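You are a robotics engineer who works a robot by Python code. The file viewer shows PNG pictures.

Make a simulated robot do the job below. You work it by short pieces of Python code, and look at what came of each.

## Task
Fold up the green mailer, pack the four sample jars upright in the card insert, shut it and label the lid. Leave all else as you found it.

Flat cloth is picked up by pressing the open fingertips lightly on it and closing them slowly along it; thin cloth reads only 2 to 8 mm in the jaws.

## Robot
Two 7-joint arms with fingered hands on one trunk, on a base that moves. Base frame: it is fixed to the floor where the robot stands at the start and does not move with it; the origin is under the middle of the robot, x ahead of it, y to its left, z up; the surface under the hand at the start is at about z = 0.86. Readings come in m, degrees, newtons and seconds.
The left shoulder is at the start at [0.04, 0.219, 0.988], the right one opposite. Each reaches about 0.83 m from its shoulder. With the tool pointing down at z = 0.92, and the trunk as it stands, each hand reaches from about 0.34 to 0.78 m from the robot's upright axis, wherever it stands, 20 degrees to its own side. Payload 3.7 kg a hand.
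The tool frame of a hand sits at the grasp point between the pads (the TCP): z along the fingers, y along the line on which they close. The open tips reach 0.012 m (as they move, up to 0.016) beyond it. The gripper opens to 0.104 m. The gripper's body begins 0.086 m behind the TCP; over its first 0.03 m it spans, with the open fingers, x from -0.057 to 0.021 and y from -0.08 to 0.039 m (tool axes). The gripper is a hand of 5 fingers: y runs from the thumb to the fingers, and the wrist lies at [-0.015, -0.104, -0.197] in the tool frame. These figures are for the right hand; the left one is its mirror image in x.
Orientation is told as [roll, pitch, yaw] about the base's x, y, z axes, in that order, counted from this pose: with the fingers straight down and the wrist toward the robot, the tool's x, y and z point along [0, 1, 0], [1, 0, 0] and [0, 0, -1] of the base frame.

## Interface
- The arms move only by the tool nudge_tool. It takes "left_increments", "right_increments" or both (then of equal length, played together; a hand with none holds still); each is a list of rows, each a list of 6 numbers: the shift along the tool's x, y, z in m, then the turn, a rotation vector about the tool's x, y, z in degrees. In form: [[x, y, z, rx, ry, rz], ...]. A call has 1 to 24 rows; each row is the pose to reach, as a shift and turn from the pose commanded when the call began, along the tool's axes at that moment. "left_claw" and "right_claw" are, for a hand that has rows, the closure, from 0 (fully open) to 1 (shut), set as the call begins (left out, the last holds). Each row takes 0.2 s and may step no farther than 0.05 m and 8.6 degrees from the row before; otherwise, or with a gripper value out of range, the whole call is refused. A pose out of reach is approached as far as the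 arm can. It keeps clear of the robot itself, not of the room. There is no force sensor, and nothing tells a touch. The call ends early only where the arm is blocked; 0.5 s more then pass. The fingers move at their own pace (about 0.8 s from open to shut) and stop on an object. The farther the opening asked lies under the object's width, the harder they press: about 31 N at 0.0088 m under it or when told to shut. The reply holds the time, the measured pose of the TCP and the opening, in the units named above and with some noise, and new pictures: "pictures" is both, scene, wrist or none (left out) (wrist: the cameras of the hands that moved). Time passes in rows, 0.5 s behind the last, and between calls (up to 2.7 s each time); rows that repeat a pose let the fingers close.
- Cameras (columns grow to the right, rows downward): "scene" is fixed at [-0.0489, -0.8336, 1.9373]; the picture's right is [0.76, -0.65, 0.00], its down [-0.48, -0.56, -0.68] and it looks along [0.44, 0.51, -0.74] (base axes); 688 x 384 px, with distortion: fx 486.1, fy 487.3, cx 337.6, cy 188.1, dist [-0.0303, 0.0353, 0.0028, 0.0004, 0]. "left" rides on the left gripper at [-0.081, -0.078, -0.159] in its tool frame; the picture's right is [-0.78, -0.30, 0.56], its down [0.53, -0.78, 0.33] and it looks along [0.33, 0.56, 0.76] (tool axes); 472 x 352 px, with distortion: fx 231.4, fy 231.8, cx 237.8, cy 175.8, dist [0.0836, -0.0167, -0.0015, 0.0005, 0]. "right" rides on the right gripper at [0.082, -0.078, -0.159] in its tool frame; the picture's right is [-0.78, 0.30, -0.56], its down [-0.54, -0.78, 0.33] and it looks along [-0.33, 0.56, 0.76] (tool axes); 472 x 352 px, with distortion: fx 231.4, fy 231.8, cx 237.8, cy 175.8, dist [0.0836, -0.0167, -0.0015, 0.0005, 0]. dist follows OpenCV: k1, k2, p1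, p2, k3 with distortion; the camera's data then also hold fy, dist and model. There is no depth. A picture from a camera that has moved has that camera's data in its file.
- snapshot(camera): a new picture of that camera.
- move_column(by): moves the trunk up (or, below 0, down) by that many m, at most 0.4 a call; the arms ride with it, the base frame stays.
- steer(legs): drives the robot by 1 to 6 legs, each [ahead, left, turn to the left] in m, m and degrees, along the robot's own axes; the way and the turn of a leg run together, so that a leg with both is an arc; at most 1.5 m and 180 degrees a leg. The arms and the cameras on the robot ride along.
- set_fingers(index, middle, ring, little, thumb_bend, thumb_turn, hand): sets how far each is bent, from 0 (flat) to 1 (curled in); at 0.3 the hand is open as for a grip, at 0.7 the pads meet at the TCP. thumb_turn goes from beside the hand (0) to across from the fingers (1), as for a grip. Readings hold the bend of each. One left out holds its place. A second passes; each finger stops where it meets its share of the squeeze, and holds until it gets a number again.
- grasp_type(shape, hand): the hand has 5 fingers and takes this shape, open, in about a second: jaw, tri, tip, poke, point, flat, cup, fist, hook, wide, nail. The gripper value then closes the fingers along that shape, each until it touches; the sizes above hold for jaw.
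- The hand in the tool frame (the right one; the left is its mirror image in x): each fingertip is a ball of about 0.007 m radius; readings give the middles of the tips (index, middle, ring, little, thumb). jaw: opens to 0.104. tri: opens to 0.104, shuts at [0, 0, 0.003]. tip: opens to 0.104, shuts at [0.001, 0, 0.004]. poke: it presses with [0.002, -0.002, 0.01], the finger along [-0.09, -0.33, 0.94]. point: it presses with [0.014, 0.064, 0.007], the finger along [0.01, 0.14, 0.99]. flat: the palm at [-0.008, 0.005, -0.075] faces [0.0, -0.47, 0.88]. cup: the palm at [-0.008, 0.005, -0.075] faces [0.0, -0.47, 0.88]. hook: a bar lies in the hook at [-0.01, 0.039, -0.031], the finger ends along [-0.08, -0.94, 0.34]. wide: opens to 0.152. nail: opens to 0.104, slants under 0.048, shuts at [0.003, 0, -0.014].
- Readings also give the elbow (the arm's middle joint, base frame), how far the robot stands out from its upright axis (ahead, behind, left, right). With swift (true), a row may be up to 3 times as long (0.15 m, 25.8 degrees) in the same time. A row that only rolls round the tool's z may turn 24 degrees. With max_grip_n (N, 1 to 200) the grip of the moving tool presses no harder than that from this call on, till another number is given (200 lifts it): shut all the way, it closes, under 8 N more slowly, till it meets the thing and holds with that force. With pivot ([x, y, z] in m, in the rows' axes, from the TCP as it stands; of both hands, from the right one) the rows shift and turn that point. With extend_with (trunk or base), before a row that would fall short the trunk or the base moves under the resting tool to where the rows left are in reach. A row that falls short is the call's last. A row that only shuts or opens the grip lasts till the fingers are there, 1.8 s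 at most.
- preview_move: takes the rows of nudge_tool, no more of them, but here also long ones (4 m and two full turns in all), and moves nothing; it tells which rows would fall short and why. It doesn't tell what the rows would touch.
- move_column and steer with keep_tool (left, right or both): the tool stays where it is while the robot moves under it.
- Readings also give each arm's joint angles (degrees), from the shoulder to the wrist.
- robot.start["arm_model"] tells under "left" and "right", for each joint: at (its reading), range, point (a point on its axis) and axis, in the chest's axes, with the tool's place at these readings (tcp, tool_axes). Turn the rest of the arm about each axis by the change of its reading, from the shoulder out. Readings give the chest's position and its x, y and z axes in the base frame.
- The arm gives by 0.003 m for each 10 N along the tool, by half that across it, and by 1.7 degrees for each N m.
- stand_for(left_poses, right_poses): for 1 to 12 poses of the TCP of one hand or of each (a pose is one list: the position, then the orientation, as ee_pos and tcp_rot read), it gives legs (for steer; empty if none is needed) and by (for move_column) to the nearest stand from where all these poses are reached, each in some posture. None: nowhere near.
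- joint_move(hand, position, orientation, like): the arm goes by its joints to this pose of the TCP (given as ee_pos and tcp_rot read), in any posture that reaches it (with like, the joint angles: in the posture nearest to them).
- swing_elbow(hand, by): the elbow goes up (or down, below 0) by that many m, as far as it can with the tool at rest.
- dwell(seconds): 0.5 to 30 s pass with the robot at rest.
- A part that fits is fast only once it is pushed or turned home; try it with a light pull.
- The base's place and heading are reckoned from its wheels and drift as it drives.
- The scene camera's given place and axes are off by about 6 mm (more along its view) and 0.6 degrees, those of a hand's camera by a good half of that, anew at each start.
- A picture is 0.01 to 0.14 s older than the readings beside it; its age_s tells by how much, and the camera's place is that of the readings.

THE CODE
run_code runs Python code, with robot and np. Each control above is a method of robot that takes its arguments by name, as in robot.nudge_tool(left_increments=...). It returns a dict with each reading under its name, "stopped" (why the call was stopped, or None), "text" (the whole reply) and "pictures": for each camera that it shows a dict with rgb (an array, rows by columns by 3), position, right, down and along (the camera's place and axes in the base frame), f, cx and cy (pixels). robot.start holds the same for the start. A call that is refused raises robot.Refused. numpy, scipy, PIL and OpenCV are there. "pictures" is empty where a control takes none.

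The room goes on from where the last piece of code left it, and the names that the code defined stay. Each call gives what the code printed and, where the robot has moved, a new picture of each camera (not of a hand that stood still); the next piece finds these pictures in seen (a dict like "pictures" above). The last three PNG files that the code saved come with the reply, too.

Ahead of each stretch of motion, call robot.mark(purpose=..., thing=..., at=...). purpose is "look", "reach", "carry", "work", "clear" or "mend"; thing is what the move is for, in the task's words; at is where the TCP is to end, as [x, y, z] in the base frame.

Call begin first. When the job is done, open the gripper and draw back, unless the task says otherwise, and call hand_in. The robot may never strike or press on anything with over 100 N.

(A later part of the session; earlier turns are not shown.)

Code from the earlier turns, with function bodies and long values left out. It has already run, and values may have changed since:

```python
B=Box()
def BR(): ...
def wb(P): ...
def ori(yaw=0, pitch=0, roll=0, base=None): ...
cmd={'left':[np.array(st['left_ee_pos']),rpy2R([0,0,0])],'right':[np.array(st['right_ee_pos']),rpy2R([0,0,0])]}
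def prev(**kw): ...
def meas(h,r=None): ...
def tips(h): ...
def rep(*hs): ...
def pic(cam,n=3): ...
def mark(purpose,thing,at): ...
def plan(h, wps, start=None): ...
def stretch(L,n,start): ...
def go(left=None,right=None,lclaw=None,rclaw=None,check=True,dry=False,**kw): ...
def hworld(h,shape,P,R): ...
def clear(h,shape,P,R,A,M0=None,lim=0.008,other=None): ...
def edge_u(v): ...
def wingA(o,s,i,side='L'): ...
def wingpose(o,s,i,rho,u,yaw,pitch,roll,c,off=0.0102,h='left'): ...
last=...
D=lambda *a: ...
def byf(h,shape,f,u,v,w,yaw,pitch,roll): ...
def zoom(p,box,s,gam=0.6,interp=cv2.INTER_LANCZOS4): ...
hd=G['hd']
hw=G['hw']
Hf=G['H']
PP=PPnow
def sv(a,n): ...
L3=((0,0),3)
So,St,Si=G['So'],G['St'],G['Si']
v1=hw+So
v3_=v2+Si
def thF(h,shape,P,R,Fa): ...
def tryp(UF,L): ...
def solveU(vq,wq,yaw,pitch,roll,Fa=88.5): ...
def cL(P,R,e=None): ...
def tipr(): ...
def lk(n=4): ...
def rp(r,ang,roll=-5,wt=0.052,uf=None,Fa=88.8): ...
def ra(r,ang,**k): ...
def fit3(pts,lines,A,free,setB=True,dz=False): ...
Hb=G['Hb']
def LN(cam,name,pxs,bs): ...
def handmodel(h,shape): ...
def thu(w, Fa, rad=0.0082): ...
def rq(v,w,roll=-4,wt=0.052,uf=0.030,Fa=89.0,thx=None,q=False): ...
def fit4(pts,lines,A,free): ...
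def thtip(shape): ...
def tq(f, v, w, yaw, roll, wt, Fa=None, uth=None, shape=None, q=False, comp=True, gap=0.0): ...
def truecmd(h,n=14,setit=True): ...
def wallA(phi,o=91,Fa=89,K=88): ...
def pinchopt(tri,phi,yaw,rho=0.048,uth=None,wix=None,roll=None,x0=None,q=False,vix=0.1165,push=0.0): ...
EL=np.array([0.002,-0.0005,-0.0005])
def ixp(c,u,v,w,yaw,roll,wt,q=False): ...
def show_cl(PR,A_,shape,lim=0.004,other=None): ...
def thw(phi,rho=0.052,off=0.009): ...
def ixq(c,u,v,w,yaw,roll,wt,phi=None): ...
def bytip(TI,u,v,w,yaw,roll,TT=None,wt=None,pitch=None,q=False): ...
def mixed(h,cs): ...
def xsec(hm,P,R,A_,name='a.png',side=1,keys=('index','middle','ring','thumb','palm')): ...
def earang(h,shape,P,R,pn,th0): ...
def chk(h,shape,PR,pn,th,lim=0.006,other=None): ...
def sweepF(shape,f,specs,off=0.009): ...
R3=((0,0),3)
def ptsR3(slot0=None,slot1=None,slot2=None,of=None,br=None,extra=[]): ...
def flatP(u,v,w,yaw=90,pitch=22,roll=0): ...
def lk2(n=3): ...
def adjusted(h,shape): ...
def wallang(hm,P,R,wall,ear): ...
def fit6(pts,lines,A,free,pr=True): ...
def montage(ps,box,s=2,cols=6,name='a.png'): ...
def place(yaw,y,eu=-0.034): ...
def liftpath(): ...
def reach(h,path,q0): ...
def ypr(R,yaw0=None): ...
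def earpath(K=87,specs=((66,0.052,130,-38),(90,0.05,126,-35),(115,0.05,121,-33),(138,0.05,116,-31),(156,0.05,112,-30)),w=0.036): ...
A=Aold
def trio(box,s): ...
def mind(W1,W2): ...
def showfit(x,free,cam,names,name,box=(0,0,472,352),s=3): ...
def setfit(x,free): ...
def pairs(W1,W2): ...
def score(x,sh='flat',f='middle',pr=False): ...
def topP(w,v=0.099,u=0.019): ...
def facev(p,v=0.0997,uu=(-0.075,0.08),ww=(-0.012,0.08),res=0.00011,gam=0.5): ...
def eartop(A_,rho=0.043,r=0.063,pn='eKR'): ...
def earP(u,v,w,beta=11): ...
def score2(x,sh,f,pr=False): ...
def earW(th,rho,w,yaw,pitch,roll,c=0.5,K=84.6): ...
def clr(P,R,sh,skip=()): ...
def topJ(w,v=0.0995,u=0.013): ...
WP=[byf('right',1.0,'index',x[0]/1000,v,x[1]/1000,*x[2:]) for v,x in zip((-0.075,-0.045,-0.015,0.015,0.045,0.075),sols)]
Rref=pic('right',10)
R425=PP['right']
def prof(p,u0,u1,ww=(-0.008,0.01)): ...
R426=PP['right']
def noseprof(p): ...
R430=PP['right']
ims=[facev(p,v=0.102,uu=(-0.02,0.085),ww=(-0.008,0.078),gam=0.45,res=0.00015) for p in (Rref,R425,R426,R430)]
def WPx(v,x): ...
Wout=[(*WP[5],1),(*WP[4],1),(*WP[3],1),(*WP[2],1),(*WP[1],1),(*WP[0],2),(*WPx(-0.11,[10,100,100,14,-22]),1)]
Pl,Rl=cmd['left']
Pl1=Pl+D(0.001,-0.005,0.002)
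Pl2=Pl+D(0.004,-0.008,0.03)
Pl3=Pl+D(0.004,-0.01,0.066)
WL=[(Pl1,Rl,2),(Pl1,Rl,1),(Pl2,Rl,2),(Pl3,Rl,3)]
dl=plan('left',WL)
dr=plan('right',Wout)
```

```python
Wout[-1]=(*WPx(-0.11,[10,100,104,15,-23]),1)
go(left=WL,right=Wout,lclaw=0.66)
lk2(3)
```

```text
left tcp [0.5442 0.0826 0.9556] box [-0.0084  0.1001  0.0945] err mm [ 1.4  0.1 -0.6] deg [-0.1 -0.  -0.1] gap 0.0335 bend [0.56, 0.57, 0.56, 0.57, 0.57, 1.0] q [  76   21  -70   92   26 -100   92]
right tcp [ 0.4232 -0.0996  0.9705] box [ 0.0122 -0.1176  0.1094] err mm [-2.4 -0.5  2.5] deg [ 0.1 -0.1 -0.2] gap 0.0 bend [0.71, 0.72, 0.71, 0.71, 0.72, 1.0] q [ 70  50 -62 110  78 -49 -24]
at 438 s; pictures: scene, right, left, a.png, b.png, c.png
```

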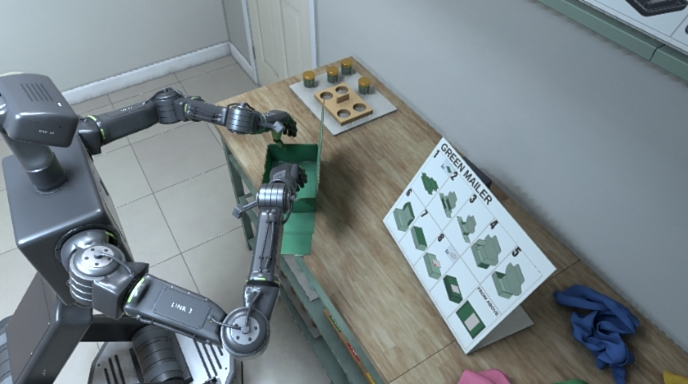

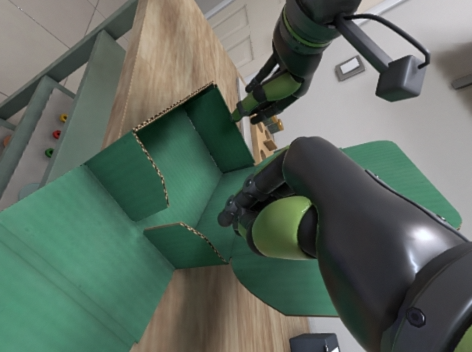

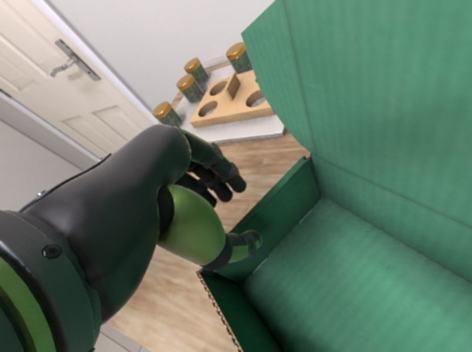

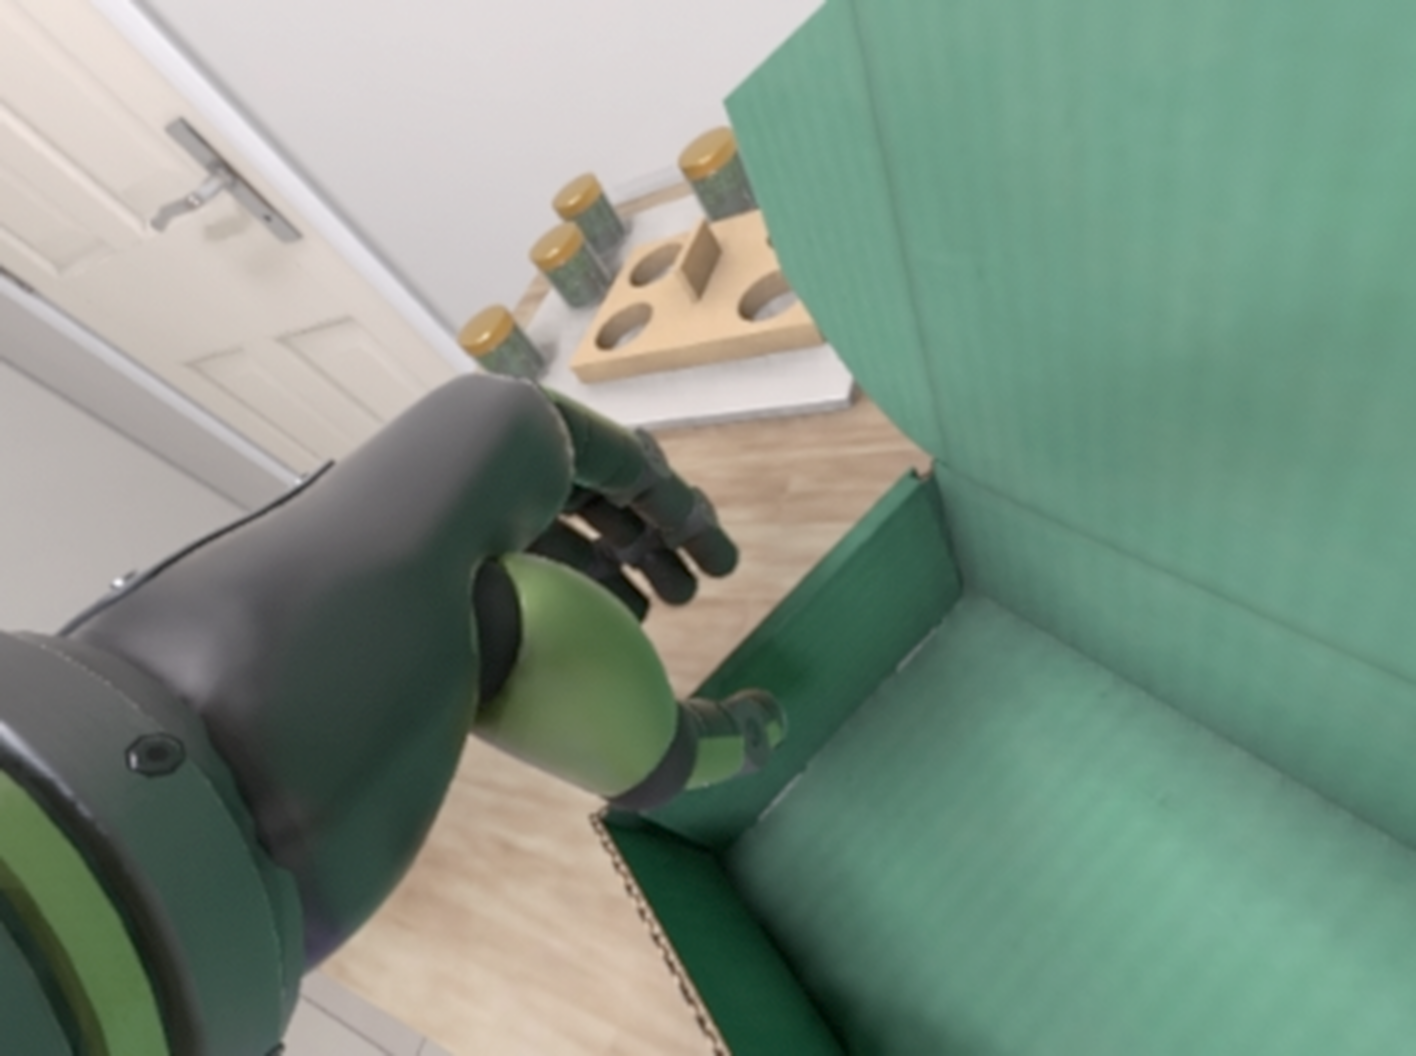

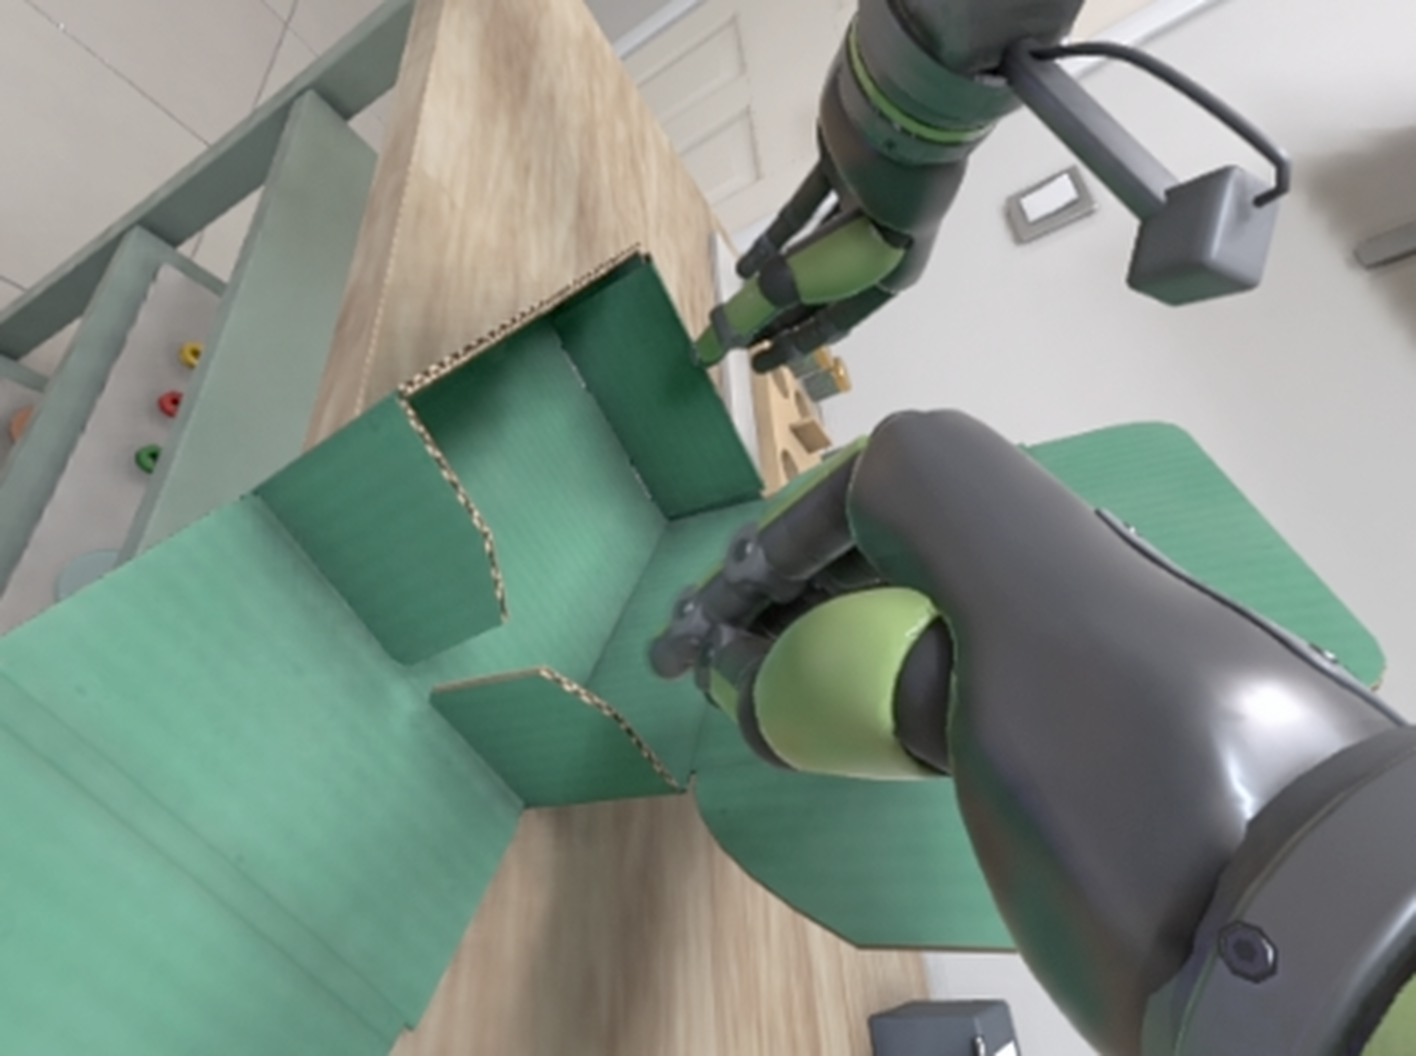

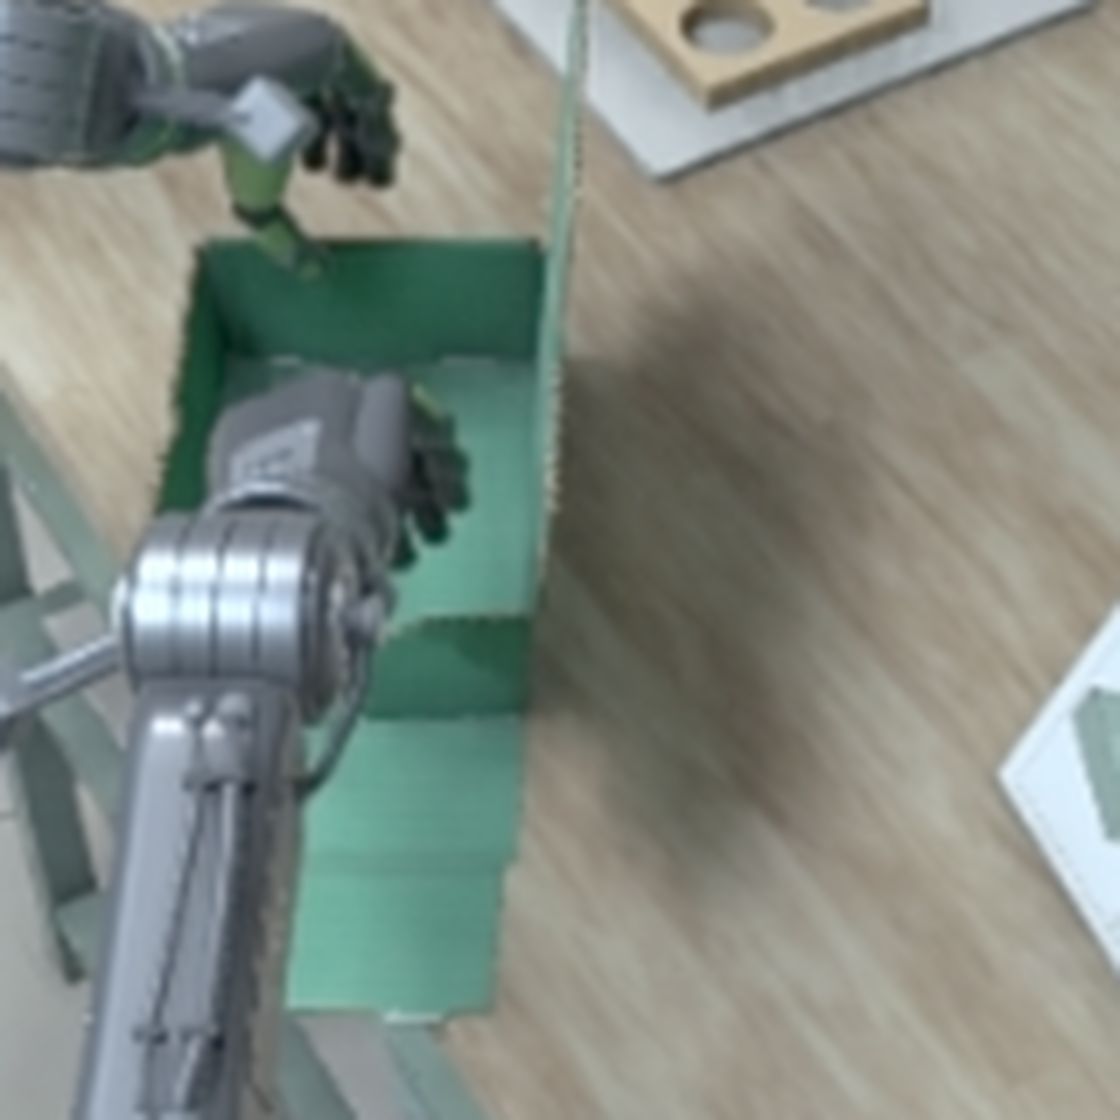

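```python
PP['right']=pic('right',4); PP['left']=pic('left',4)
pts=ptsR3(br=(524,808))+[('right','oR',0.0722,-hw-So,0,(413,1029),R3),('right','F',-hd-0.065,-0.1037,-0.003,(397,394),R3),('right','F',-hd-0.0039,-0.1037,-0.003,(254,492),R3),('right','F',-hd-Hf,0.1037,-0.0015,(638,246),R3),
 ('right','eFR',-hd-0.0039,-0.1715,-0.003,(406,666),R3),('right','eFR',-hd-0.05,-0.1715,-0.0015,(504,620),R3),('right','eKR',hd+0.0039,-0.1715,-0.0015,(430,692),R3),('right','eKR',hd+0.05,-0.1715,-0.0015,(541,670),R3),('right','eKR',hd+0.065,-0.1047,-0.0015,(685,790),R3),('right','iL',0.0652,v3_,-0.003,(668,519),R3),
 ('left','K',hd+Hb,0.0965,0,(943,463),L3),('left','iL',0.0652,v3_,-0.003,(961,592),L3),('left','sL',0.0678,v1,-0.003,(913,468),L3),('left','F',-hd-Hf,0.1037,-0.0015,(594,817),L3),('left','iL',-0.0652,v3_,-0.003,(726,848),L3)]
lines=[LN('left','Kbot',[(1050,636),(1200,722),(1400,843)],L3),LN('left','Ktop',[(1000,490),(1200,583),(1400,677)],L3),LN('left','Fbot_in',[(740,890),(795,975),(840,1045)],L3),LN('left','Ftop',[(630,885),(680,975),(718,1048)],L3)]
A.update(oL=89,sL=88,iL=92); fr_=['F','K','eFR','eKR','oL','iL','oR']; x=fit6(pts,lines,A,fr_); setfit(x,fr_[:6]); print('edge',edge_u(-0.2327),edge_u(-0.108),edge_u(-0.18))
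showfit(x,fr_,'right',['base','F','eFR','eKR','oR','iL','K','oL'],'b.png',box=(50,60,300,352),s=4)
```

```text
d(uvw) [-1.1  2.8  1.4] rot [ 1.26 -1.68 -2.83] {'F': np.float64(85.6), 'K': np.float64(82.9), 'eFR': np.float64(84.2), 'eKR': np.float64(81.0), 'oL': np.float64(94.3), 'iL': np.float64(91.7), 'oR': np.float64(-2.1)} [2.6 1.6 2.7 3.  2.3 0.7 1.4 1.4 1.  1.4 2.1 2.  0.5 3.6 0.8 0.9] [-1.   0.3  0.3 -0.   0.2 -0.1  0.4 -0.3 -0.9 -0.2 -0.2 -0.7]
B [0.4886 0.0024 0.8611] -41.8
edge 0.04094971598092912 -0.037197098068007195 0.007923756876045815
at 438 s; pictures: b.png
```

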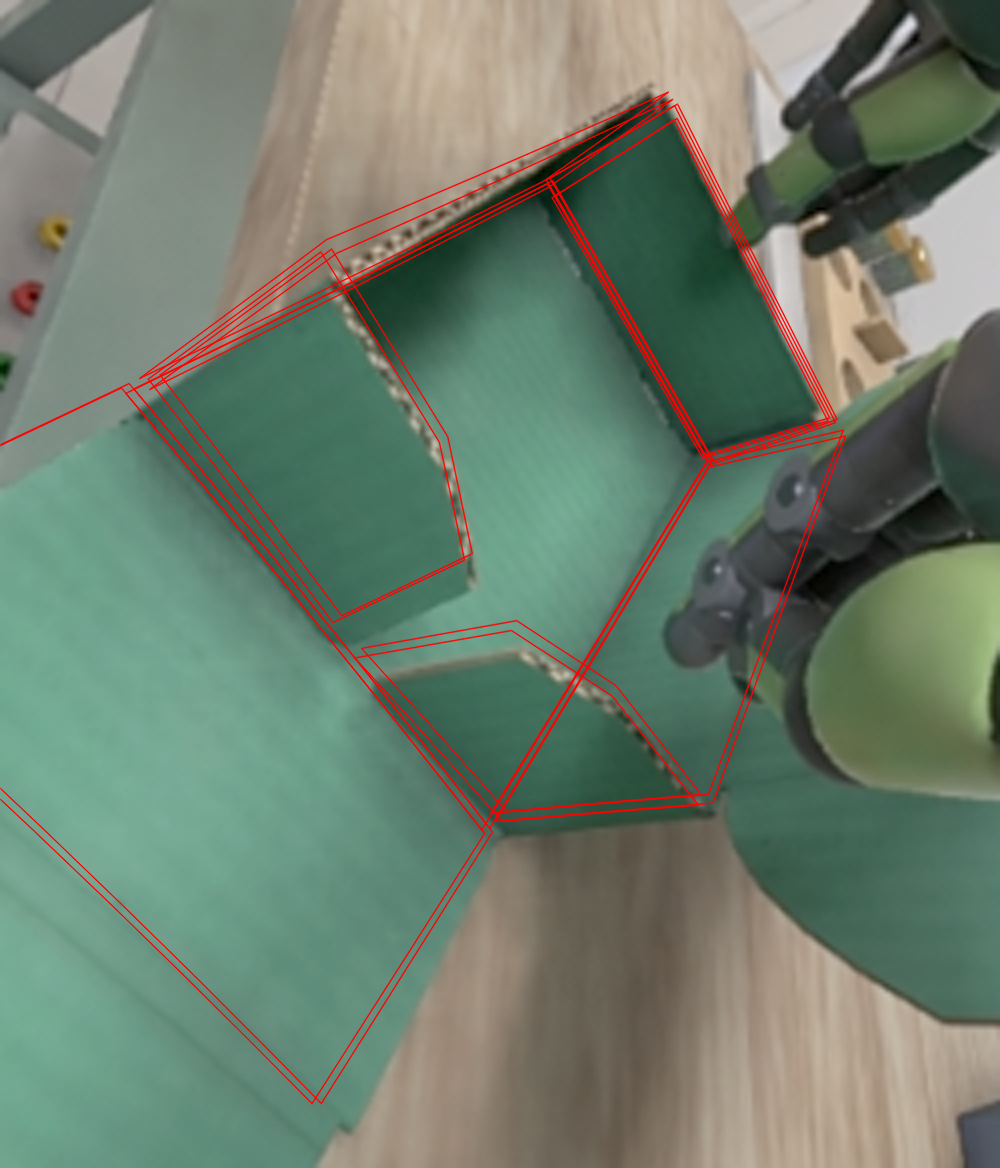

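```python
A.update(oL=89,sL=88,iL=92)
PP['right']=pic('right',8); PP['scene']=pic('scene',10)
sv(zoom(PP['right'],(70,115,240,290),7,0.6),'a.png'); sv(zoom(PP['scene'],(270,185,330,230),18,0.6),'b.png')
A2=fit4([p for p in pts if p[0]=='right' and p[1]!='iL'],[],A,['F','K','eFR','eKR','oR'])
```

```text
d [-3.   0.2] 0.84 dz -0.6 {'F': 85.8, 'K': 83.1, 'eFR': 85.5, 'eKR': 81.8, 'oR': -1.5} res [2.2 0.4 0.8 2.5 0.5 0.5 2.9 1.9 1.7 2.4] [] B [0.4855 0.0026 0.8605] -40.99
at 438 s; pictures: a.png, b.png
```

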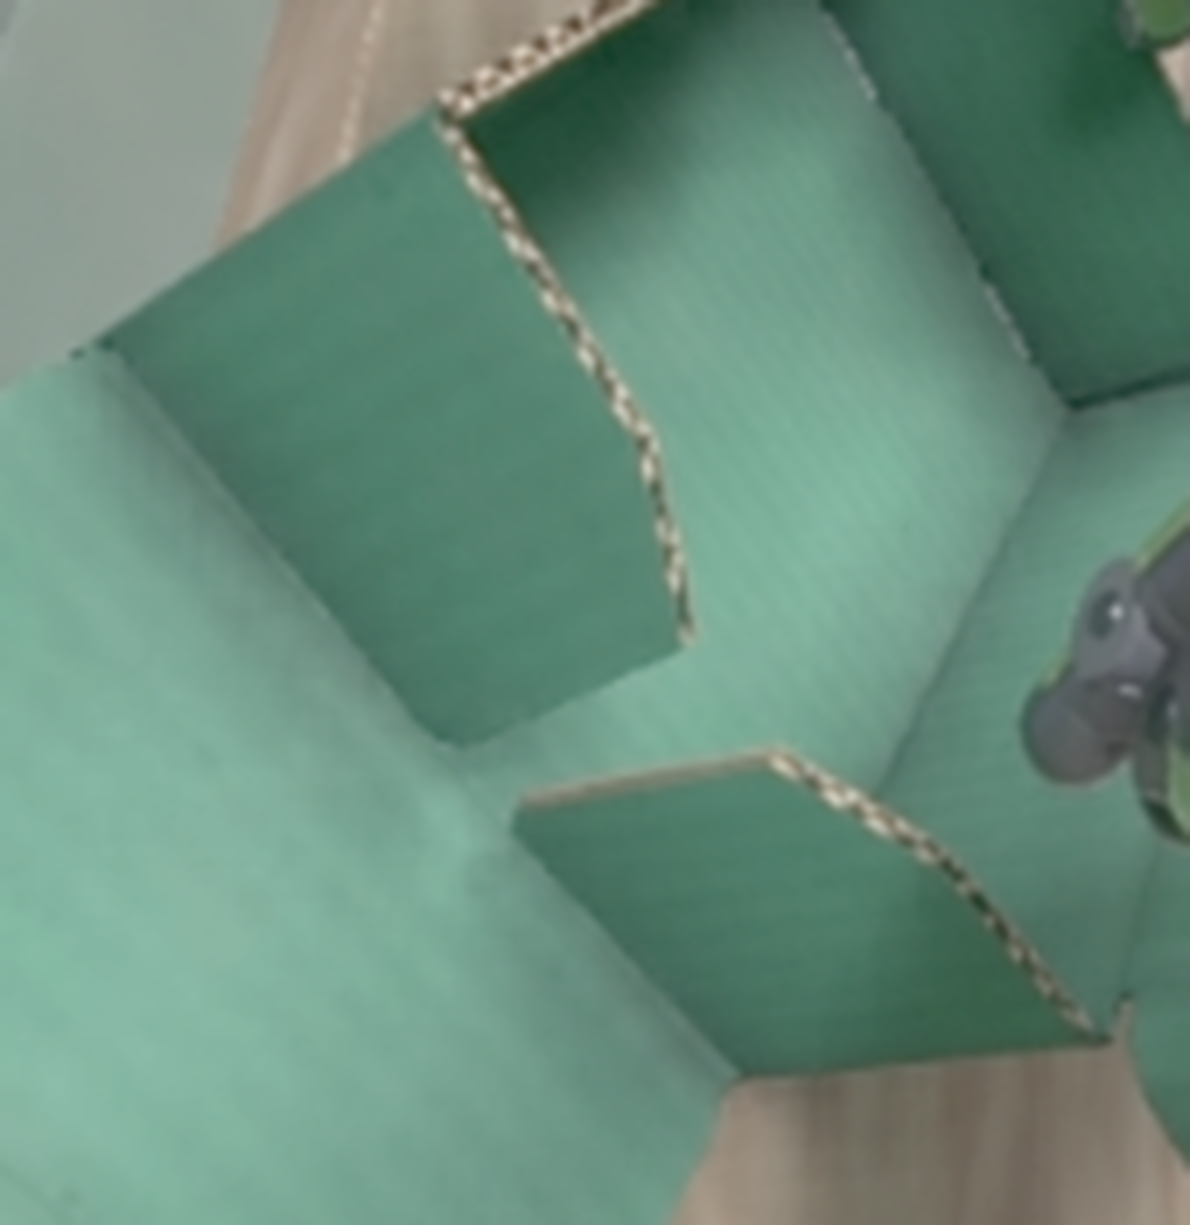

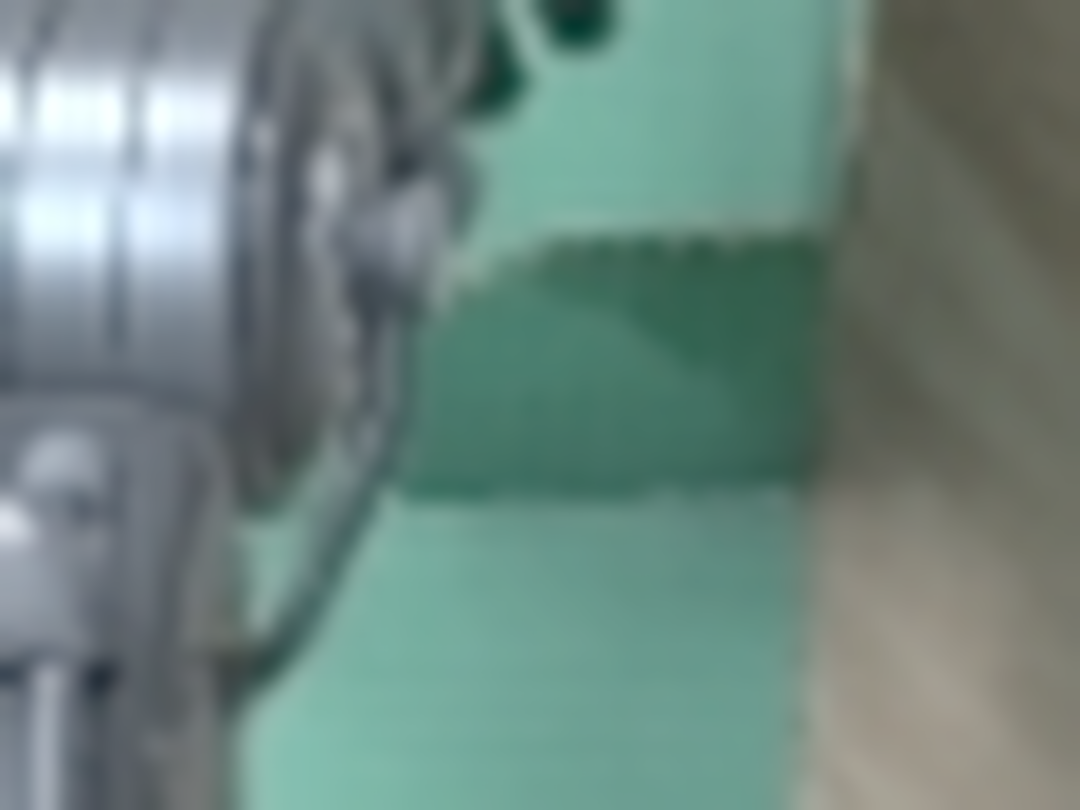

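```python
B.c=np.array([0.487,0.0025,0.8611]); B.yaw=-41.3; A.update(F=85.5,K=83.5,eFR=85,eKR=82,oL=90,sL=90,iL=90,oR=0,sR=0,iR=0)
PLp=byf('left',1.0,'middle',-0.012,0.045,0.0075,-40,12,0); oLp=hworld('left',1.0,*PLp)
print('pin',clear('left',1.0,*PLp,A,lim=0.008),reach('left',[PLp],last['left_joint angles']))
def wR(o,s,i,rho,u,yaw,pitch,c,off=0.0102): return wingpose(o,s,i,rho,u,yaw,pitch,0,c,off=off,h='right')
LS=[(0,0,0,.049,-.05,50,55,0,.026),(12,3,3,.048,-.046,55,52,0,.017),(26,6,6,.047,-.04,60,48,0,.012),(39,9,9,.046,-.033,65,44,0,.0102),(52,12,12,.044,-.026,70,39,0,.0102)]
for o,s,i,r,u,y,p,c,f in LS:
    PR=wR(o,s,i,r,u,y,p,c,f); print(o,np.round(wb(PR[0]),3),clear('right',c,*PR,wingA(o,s,i,'R'),lim=0.008,other=oLp),reach('right',[PR],last['right_joint angles']))
P0=wR(0,0,0,.049,-.05,50,55,0,.026); fw=P0[1]@np.array([0,0.6,0.8]); fw[2]=0; fw/=np.linalg.norm(fw)
Pa=(P0[0]-0.045*fw+[0,0,0.004],P0[1]); Pb=(P0[0]-0.05*fw+[0,0,0.09],ori(62,42,-5))
Wr=[(Pb[0],Pb[1],7),(Pa[0],Pa[1],3),(P0[0],P0[1],2)]
for k,(P,R) in enumerate(plan('right',Wr)): print(k,np.round(wb(P),3),clear('right',0.0 if k>2 else 0.5,P,R,A,lim=0.012)[:3],reach('right',[(P,R)],last['right_joint angles']))
print(prev(right=plan('right',Wr)))
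```

```text
pin [(-1, 'thumb15', 'base'), (0, 'middle11', 'base'), (1, 'index11', 'base'), (2, 'thumb15', 'table'), (3, 'middle11', 'table'), (4, 'index11', 'table'), (4, 'ring11', 'base'), (5, 'thumb4', 'F'), (7, 'ring11', 'table')] ('54', array([ 67,  31, -65,  76,  97, -57, -40]))
0 [-0.07  -0.266 -0.071] [(3, 'index6', 'iR'), (8, 'middle7', 'iR')] ('21', array([-35,  20,  -4, 122, -20,   9,  34]))
12 [-0.064 -0.269 -0.029] [(0, 'index7', 'iR'), (5, 'middle8', 'iR')] ('13', array([-34,  35,  -4, 130, -15,  -1,  41]))
26 [-0.056 -0.259  0.013] [(0, 'index8', 'iR'), (6, 'middle8', 'iR')] ('7', array([-27,  51,  -6, 136, -10, -11,  50]))
39 [-0.047 -0.242  0.044] [(0, 'index11', 'iR'), (6, 'middle11', 'iR')] ('6', array([-13,  66, -14, 138,  -1, -17,  56]))
52 [-0.037 -0.22   0.067] [(0, 'index11', 'iR'), (5, 'middle11', 'iR')] ('8', array([ 17,  73, -35, 136,  20, -20,  48]))
0 [ 0.004 -0.145  0.094] [] ('26', array([ 62,  56, -59, 118,  70, -43, -14]))
1 [-0.014 -0.171  0.082] [] ('17', array([ 54,  63, -58, 126,  59, -37,  -1]))
2 [-0.031 -0.198  0.069] [] ('10', array([ 44,  69, -55, 133,  44, -31,  15]))
3 [-0.049 -0.224  0.056] [] ('4', array([ 29,  75, -48, 139,  22, -27,  36]))
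4 [-0.067 -0.251  0.044] [] ('0', array([  7,  80, -36, 144,  -8, -26,  63]))
5 [-0.084 -0.277  0.031] [] ('0!0.028', array([-11,  86, -32, 144, -43, -32,  96]))
6 [-0.102 -0.304  0.019] [] ('0!0.038', array([-13,  91, -44, 144, -65, -45, 114]))
7 [-0.101 -0.303 -0.01 ] [] ('2', array([-47,  44,   2, 141, -43,  -8,  70]))
8 [-0.1   -0.301 -0.039] [] ('10', array([-46,  28,   2, 134, -33,   4,  52]))
9 [-0.099 -0.3   -0.067] [] ('18', array([-44,  18,   2, 126, -24,  15,  38]))
10 [-0.084 -0.283 -0.069] [(11, 'index9', 'iR')] ('20', array([-40,  20,  -1, 124, -22,  11,  36]))
11 [-0.07  -0.266 -0.071] [(3, 'index6', 'iR'), (8, 'middle7', 'iR')] ('21', array([-35,  20,  -4, 122, -20,   9,  34]))
right hand would fall short: row 6, 7, 8 (row 6: joint 4 at its end (1 is at the shoulder); short by 0.035 m and 7.0 degrees; another posture of the arm reaches the last pose; with extend_with the robot looks for a place from which the rows are in reach)
right fingertips at the last pose, as now bent (base frame): [[0.261, -0.143, 0.788], [0.264, -0.16, 0.789], [0.266, -0.178, 0.793], [0.26, -0.194, 0.802], [0.263, -0.15, 0.8]]
at 438 s; pictures: scene
```

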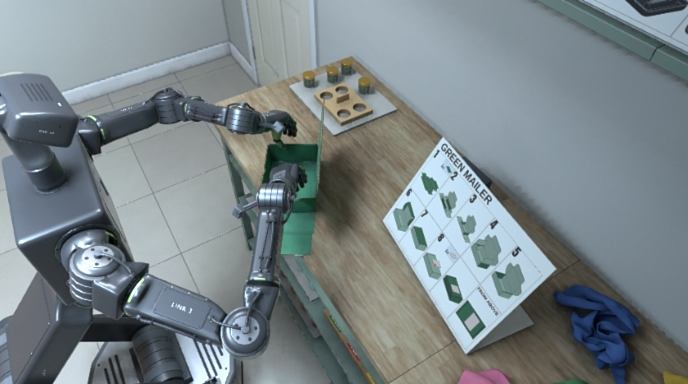

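```python
LS=[(0,0,0,.052,-.038,86,57,0,.023),(12,3,3,.051,-.036,87,54,0,.016),(26,6,6,.049,-.033,88,49,0,.0115),(39,9,9,.047,-.03,89,44,0,.0102),(52,12,12,.044,-.026,90,39,0,.0102)]
q=np.array(last['right_joint angles'])
for o,s,i,r,u,y,p,c,f in LS:
    PR=wR(o,s,i,r,u,y,p,c,f); print(o,np.round(wb(PR[0]),3),clear('right',c,*PR,wingA(o,s,i,'R'),lim=0.01,other=oLp),reach('right',[PR],q))
P0=wR(0,0,0,*LS[0][3:]); fw=BR()[:,1]
Pa=(P0[0]-0.034*fw+[0,0,0.008],P0[1]); Pb=(P0[0]-0.036*fw+[0,0,0.075],ori(90,48,-3))
Wr=[(Pb[0],Pb[1],6),(Pa[0],Pa[1],2),(P0[0],P0[1],2)]
for k,(P,R) in enumerate(plan('right',Wr)): print(k,np.round(wb(P),3),clear('right',0.0 if k>2 else 0.5,P,R,A,lim=0.012)[:3],reach('right',[(P,R)],q))
print(prev(right=plan('right',Wr+[(*wR(*l),1) for l in LS[1:]])))
```

```text
0 [-0.035 -0.272 -0.07 ] [(4, 'index7', 'iR'), (4, 'ring8', 'iR'), (5, 'little11', 'iR'), (5, 'middle8', 'iR')] ('40', array([-11,  18,  16,  98, 114, -67, -90]))
12 [-0.032 -0.274 -0.028] [(1, 'index8', 'iR'), (2, 'middle8', 'iR'), (2, 'ring9', 'iR'), (3, 'little11', 'iR')] ('37', array([-12,  25,  15, 106, 113, -62, -80]))
26 [-0.028 -0.263  0.014] [(1, 'index8', 'iR'), (1, 'middle8', 'iR'), (1, 'ring9', 'iR'), (2, 'little11', 'iR')] ('30', array([-10,  37,   9, 114, 112, -52, -68]))
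39 [-0.025 -0.245  0.045] [(0, 'index11', 'iR'), (0, 'middle11', 'iR'), (1, 'ring11', 'iR'), (4, 'little11', 'iR')] ('26', array([ -3,  50,  -1, 117, 111, -42, -57]))
52 [-0.02  -0.221  0.067] [(0, 'index11', 'iR'), (0, 'middle11', 'iR'), (1, 'ring11', 'iR'), (7, 'little11', 'iR')] ('25', array([ 15,  63, -20, 118, 112, -33, -48]))
0 [ 0.012 -0.15   0.09 ] [] ('30', array([ 59,  57, -57, 114,  82, -42, -28]))
1 [ 0.003 -0.182  0.073] [] ('26', array([ 50,  64, -54, 117,  91, -32, -35]))
2 [-0.006 -0.213  0.056] [] ('25', array([ 33,  70, -43, 119, 106, -26, -50]))
3 [-0.016 -0.245  0.039] [] ('25', array([  3,  62, -11, 119, 112, -34, -62]))
4 [-0.025 -0.277  0.022] [] ('26', array([-11,  47,   8, 117, 112, -47, -68]))
5 [-0.035 -0.308  0.005] [] ('30', array([-16,  35,  19, 114, 114, -60, -73]))
6 [-0.035 -0.307 -0.028] [] ('36', array([-15,  26,  20, 107, 115, -66, -81]))
7 [-0.035 -0.306 -0.062] [] ('42', array([-14,  19,  21,  99, 116, -71, -89]))
8 [-0.035 -0.289 -0.066] [(9, 'index10', 'iR'), (9, 'middle10', 'iR'), (10, 'ring11', 'iR')] ('41', array([-13,  19,  19,  99, 115, -69, -89]))
9 [-0.035 -0.272 -0.07 ] [(4, 'index7', 'iR'), (4, 'ring8', 'iR'), (5, 'little11', 'iR')] ('40', array([-11,  18,  16,  98, 114, -67, -90]))
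every row is in reach
right fingertips at the last pose, as now bent (base frame): [[0.322, -0.144, 0.926], [0.336, -0.155, 0.927], [0.349, -0.166, 0.931], [0.357, -0.181, 0.941], [0.33, -0.146, 0.937]]
at 438 s; pictures: scene
```

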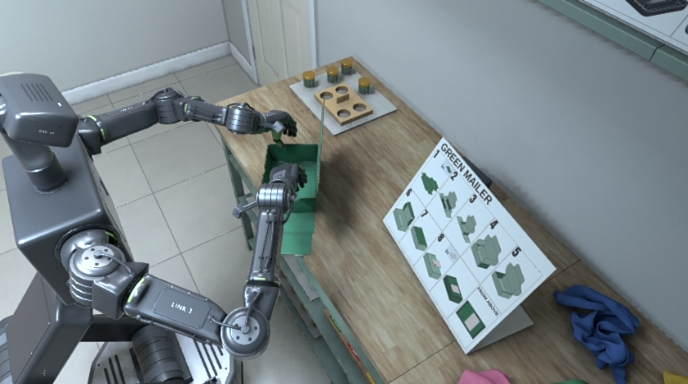

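```python
def pinP(w,u=-0.008,v=0.045,yaw=-40): return byf('left',1.0,'middle',u,v,w,yaw,8,0)
Pl,Rl=cmd['left']
WL=[(*byf('left',1.0,'middle',-0.005,0.06,0.095,5,9,-4),8),(*pinP(0.035),6),(*pinP(0.002),2)]
dl=plan('left',WL); dr=stretch(plan('right',Wr),len(dl),cmd['right'])
for a,b in zip(dl,dr): print(pairs(hworld('right',0.0,*b),hworld('left',1.0,*a))[0],clear('left',1.0,*a,A,lim=0.008)[:2])
mark('reach','right side wall of the mailer',P0[0])
go(left=WL,right=Wr,lclaw=1.0,rclaw=0.0)
lk2(2)
```

```text
(90.1, 'palm10', 'cam0') []
(113.3, 'little4', 'cam0') []
(138.0, 'little4', 'cam0') []
(160.5, 'index4', 'cam0') []
(185.0, 'index4', 'cam0') []
(210.4, 'index8', 'cam0') []
(236.0, 'index8', 'cam0') []
(261.6, 'middle11', 'index11') []
(281.1, 'middle11', 'index11') []
(293.0, 'middle11', 'index11') []
(293.8, 'middle11', 'index11') []
(294.9, 'middle11', 'index9') []
(292.7, 'middle11', 'index7') []
(276.5, 'middle11', 'index4') []
(262.2, 'middle11', 'index4') []
(248.3, 'middle11', 'index4') [(-6, 'thumb15', 'base'), (-5, 'index11', 'base')]
left tcp [0.4999 0.0457 0.8738] box [-0.0188  0.041   0.0127] err mm [ 1.6 -0.1  4.1] deg [-0.2 -0.4  0. ] gap 0.0 bend [0.69, 0.71, 0.71, 0.71, 0.7, 1.0] q [ 68  29 -64  74  94 -60 -37]
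right tcp [ 0.2813 -0.1786  0.7916] box [-0.035  -0.2718 -0.0695] err mm [-0.5  0.5  0.3] deg [-0.  -0.1  0. ] gap 0.1029 bend [0.31, 0.3, 0.3, 0.32, 0.3, 0.97] q [ -14   39   -2   99  141  -49 -106]
at 442 s; pictures: scene, right, left, a.png, b.png, c.png
```

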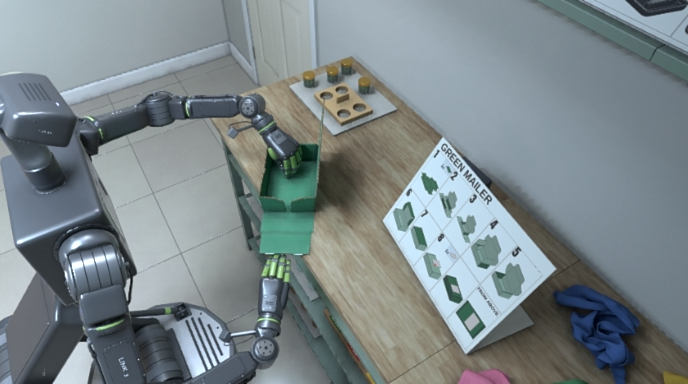

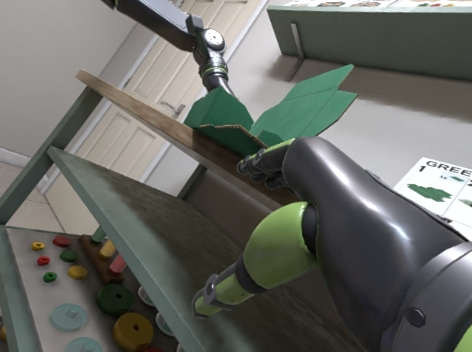

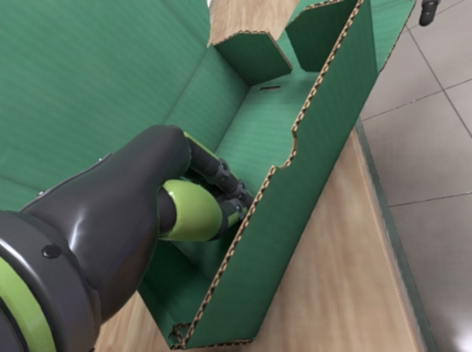

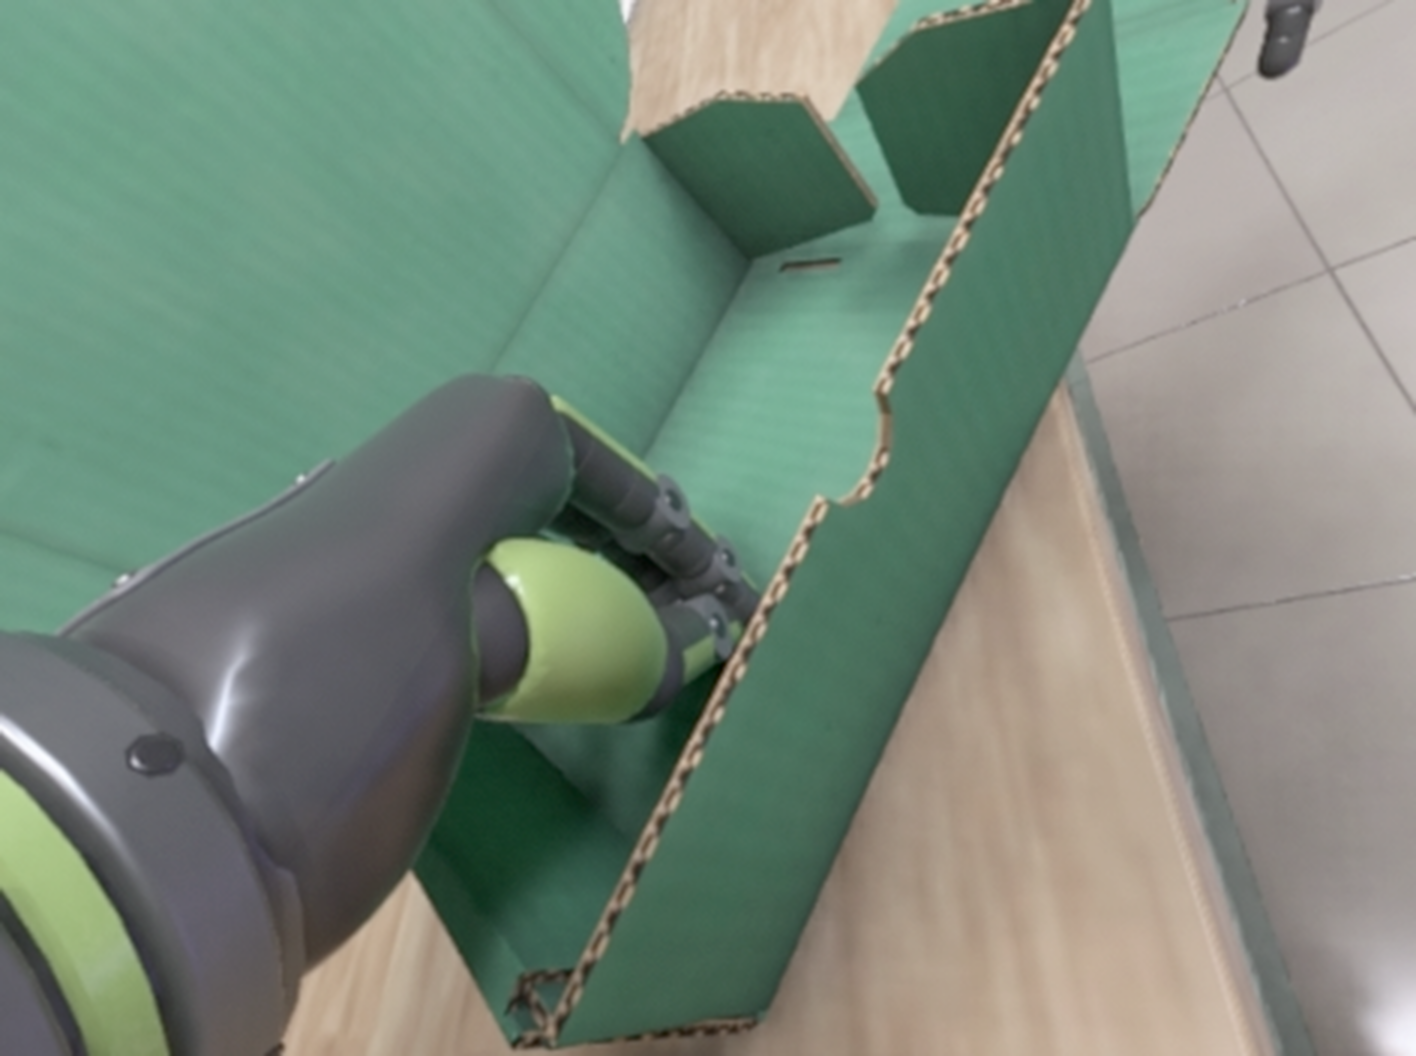

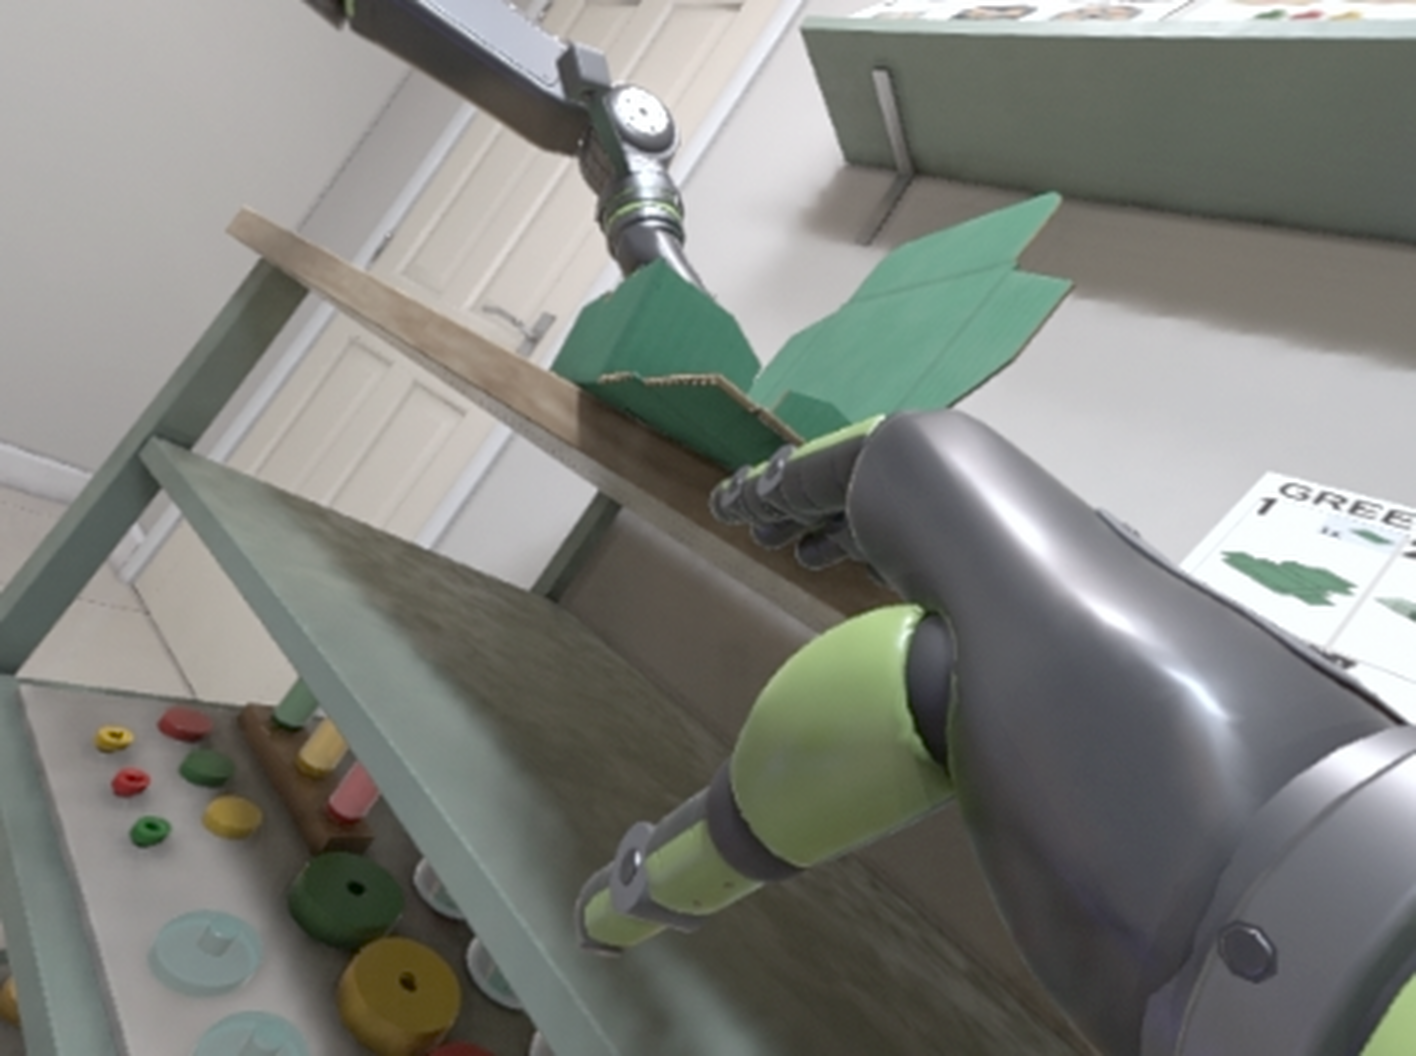

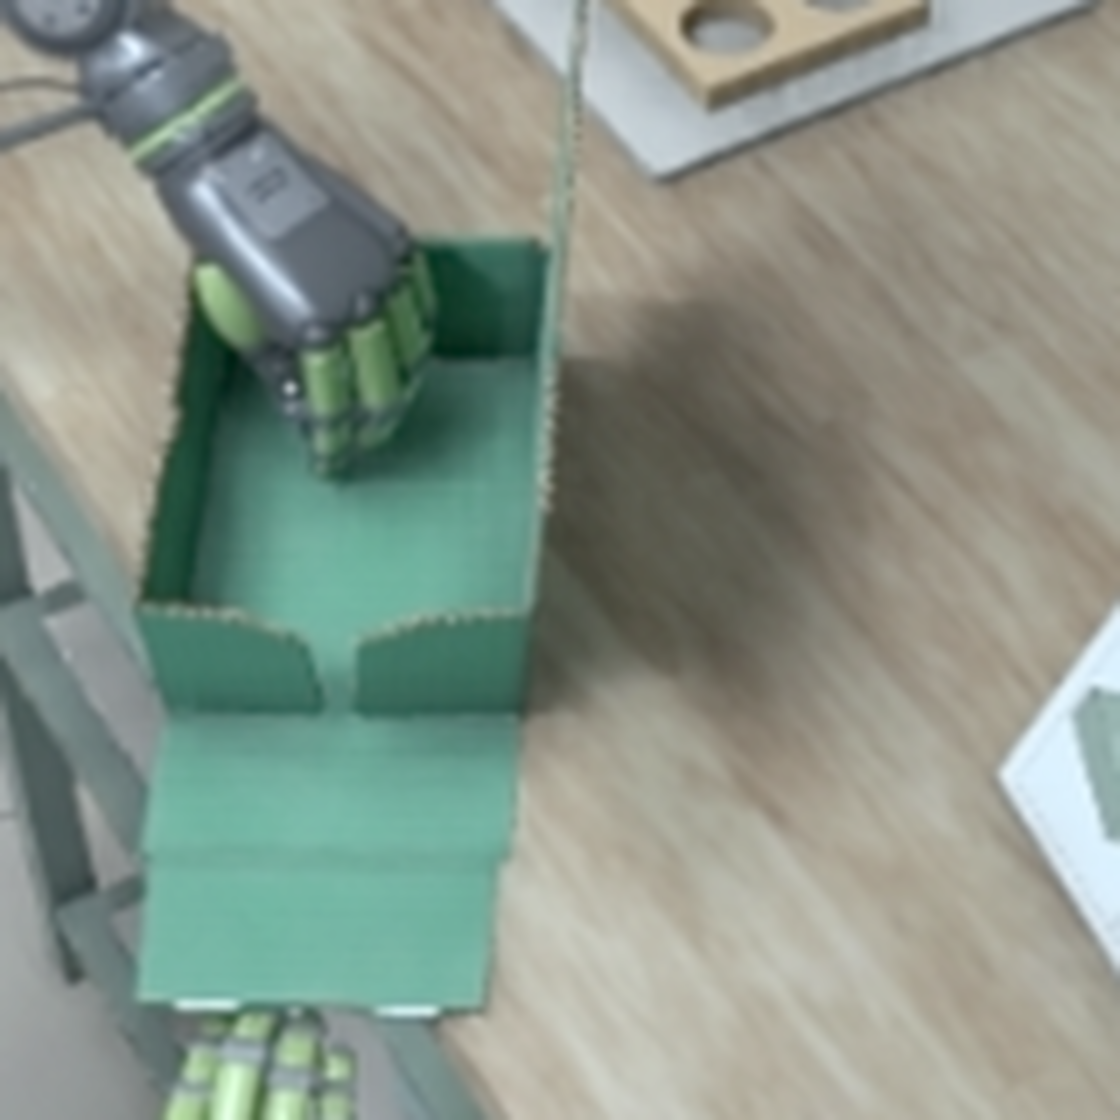

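```python
L2=LS[1:]+[(63,15,15,.043,-.024,90,35,0,.0102)]
Wl=[(*wR(*l),0.04) for l in L2]
Pl,Rl=cmd['left']
mark('work','right side wall of the mailer',Wl[-1][0])
go(right=Wl,left=[(Pl+[0,0,-0.002],Rl,1)])
lk2(2)
```

```text
left tcp [0.4999 0.0457 0.8737] box [-0.0188  0.041   0.0126] err mm [ 1.6 -0.1  6. ] deg [-0.4 -0.7 -0.1] gap 0.0 bend [0.69, 0.71, 0.71, 0.71, 0.7, 1.0] q [ 68  29 -64  74  94 -60 -37]
right tcp [ 0.3413 -0.1327  0.9418] box [-0.0202 -0.1977  0.0807] err mm [-2.2 -0.2  0.1] deg [-0.   0.1  0.1] gap 0.1028 bend [0.31, 0.3, 0.3, 0.32, 0.29, 0.97] q [ 32  65 -35 119 104 -32 -34]
at 445 s; pictures: scene, right, a.png, b.png, c.png
```

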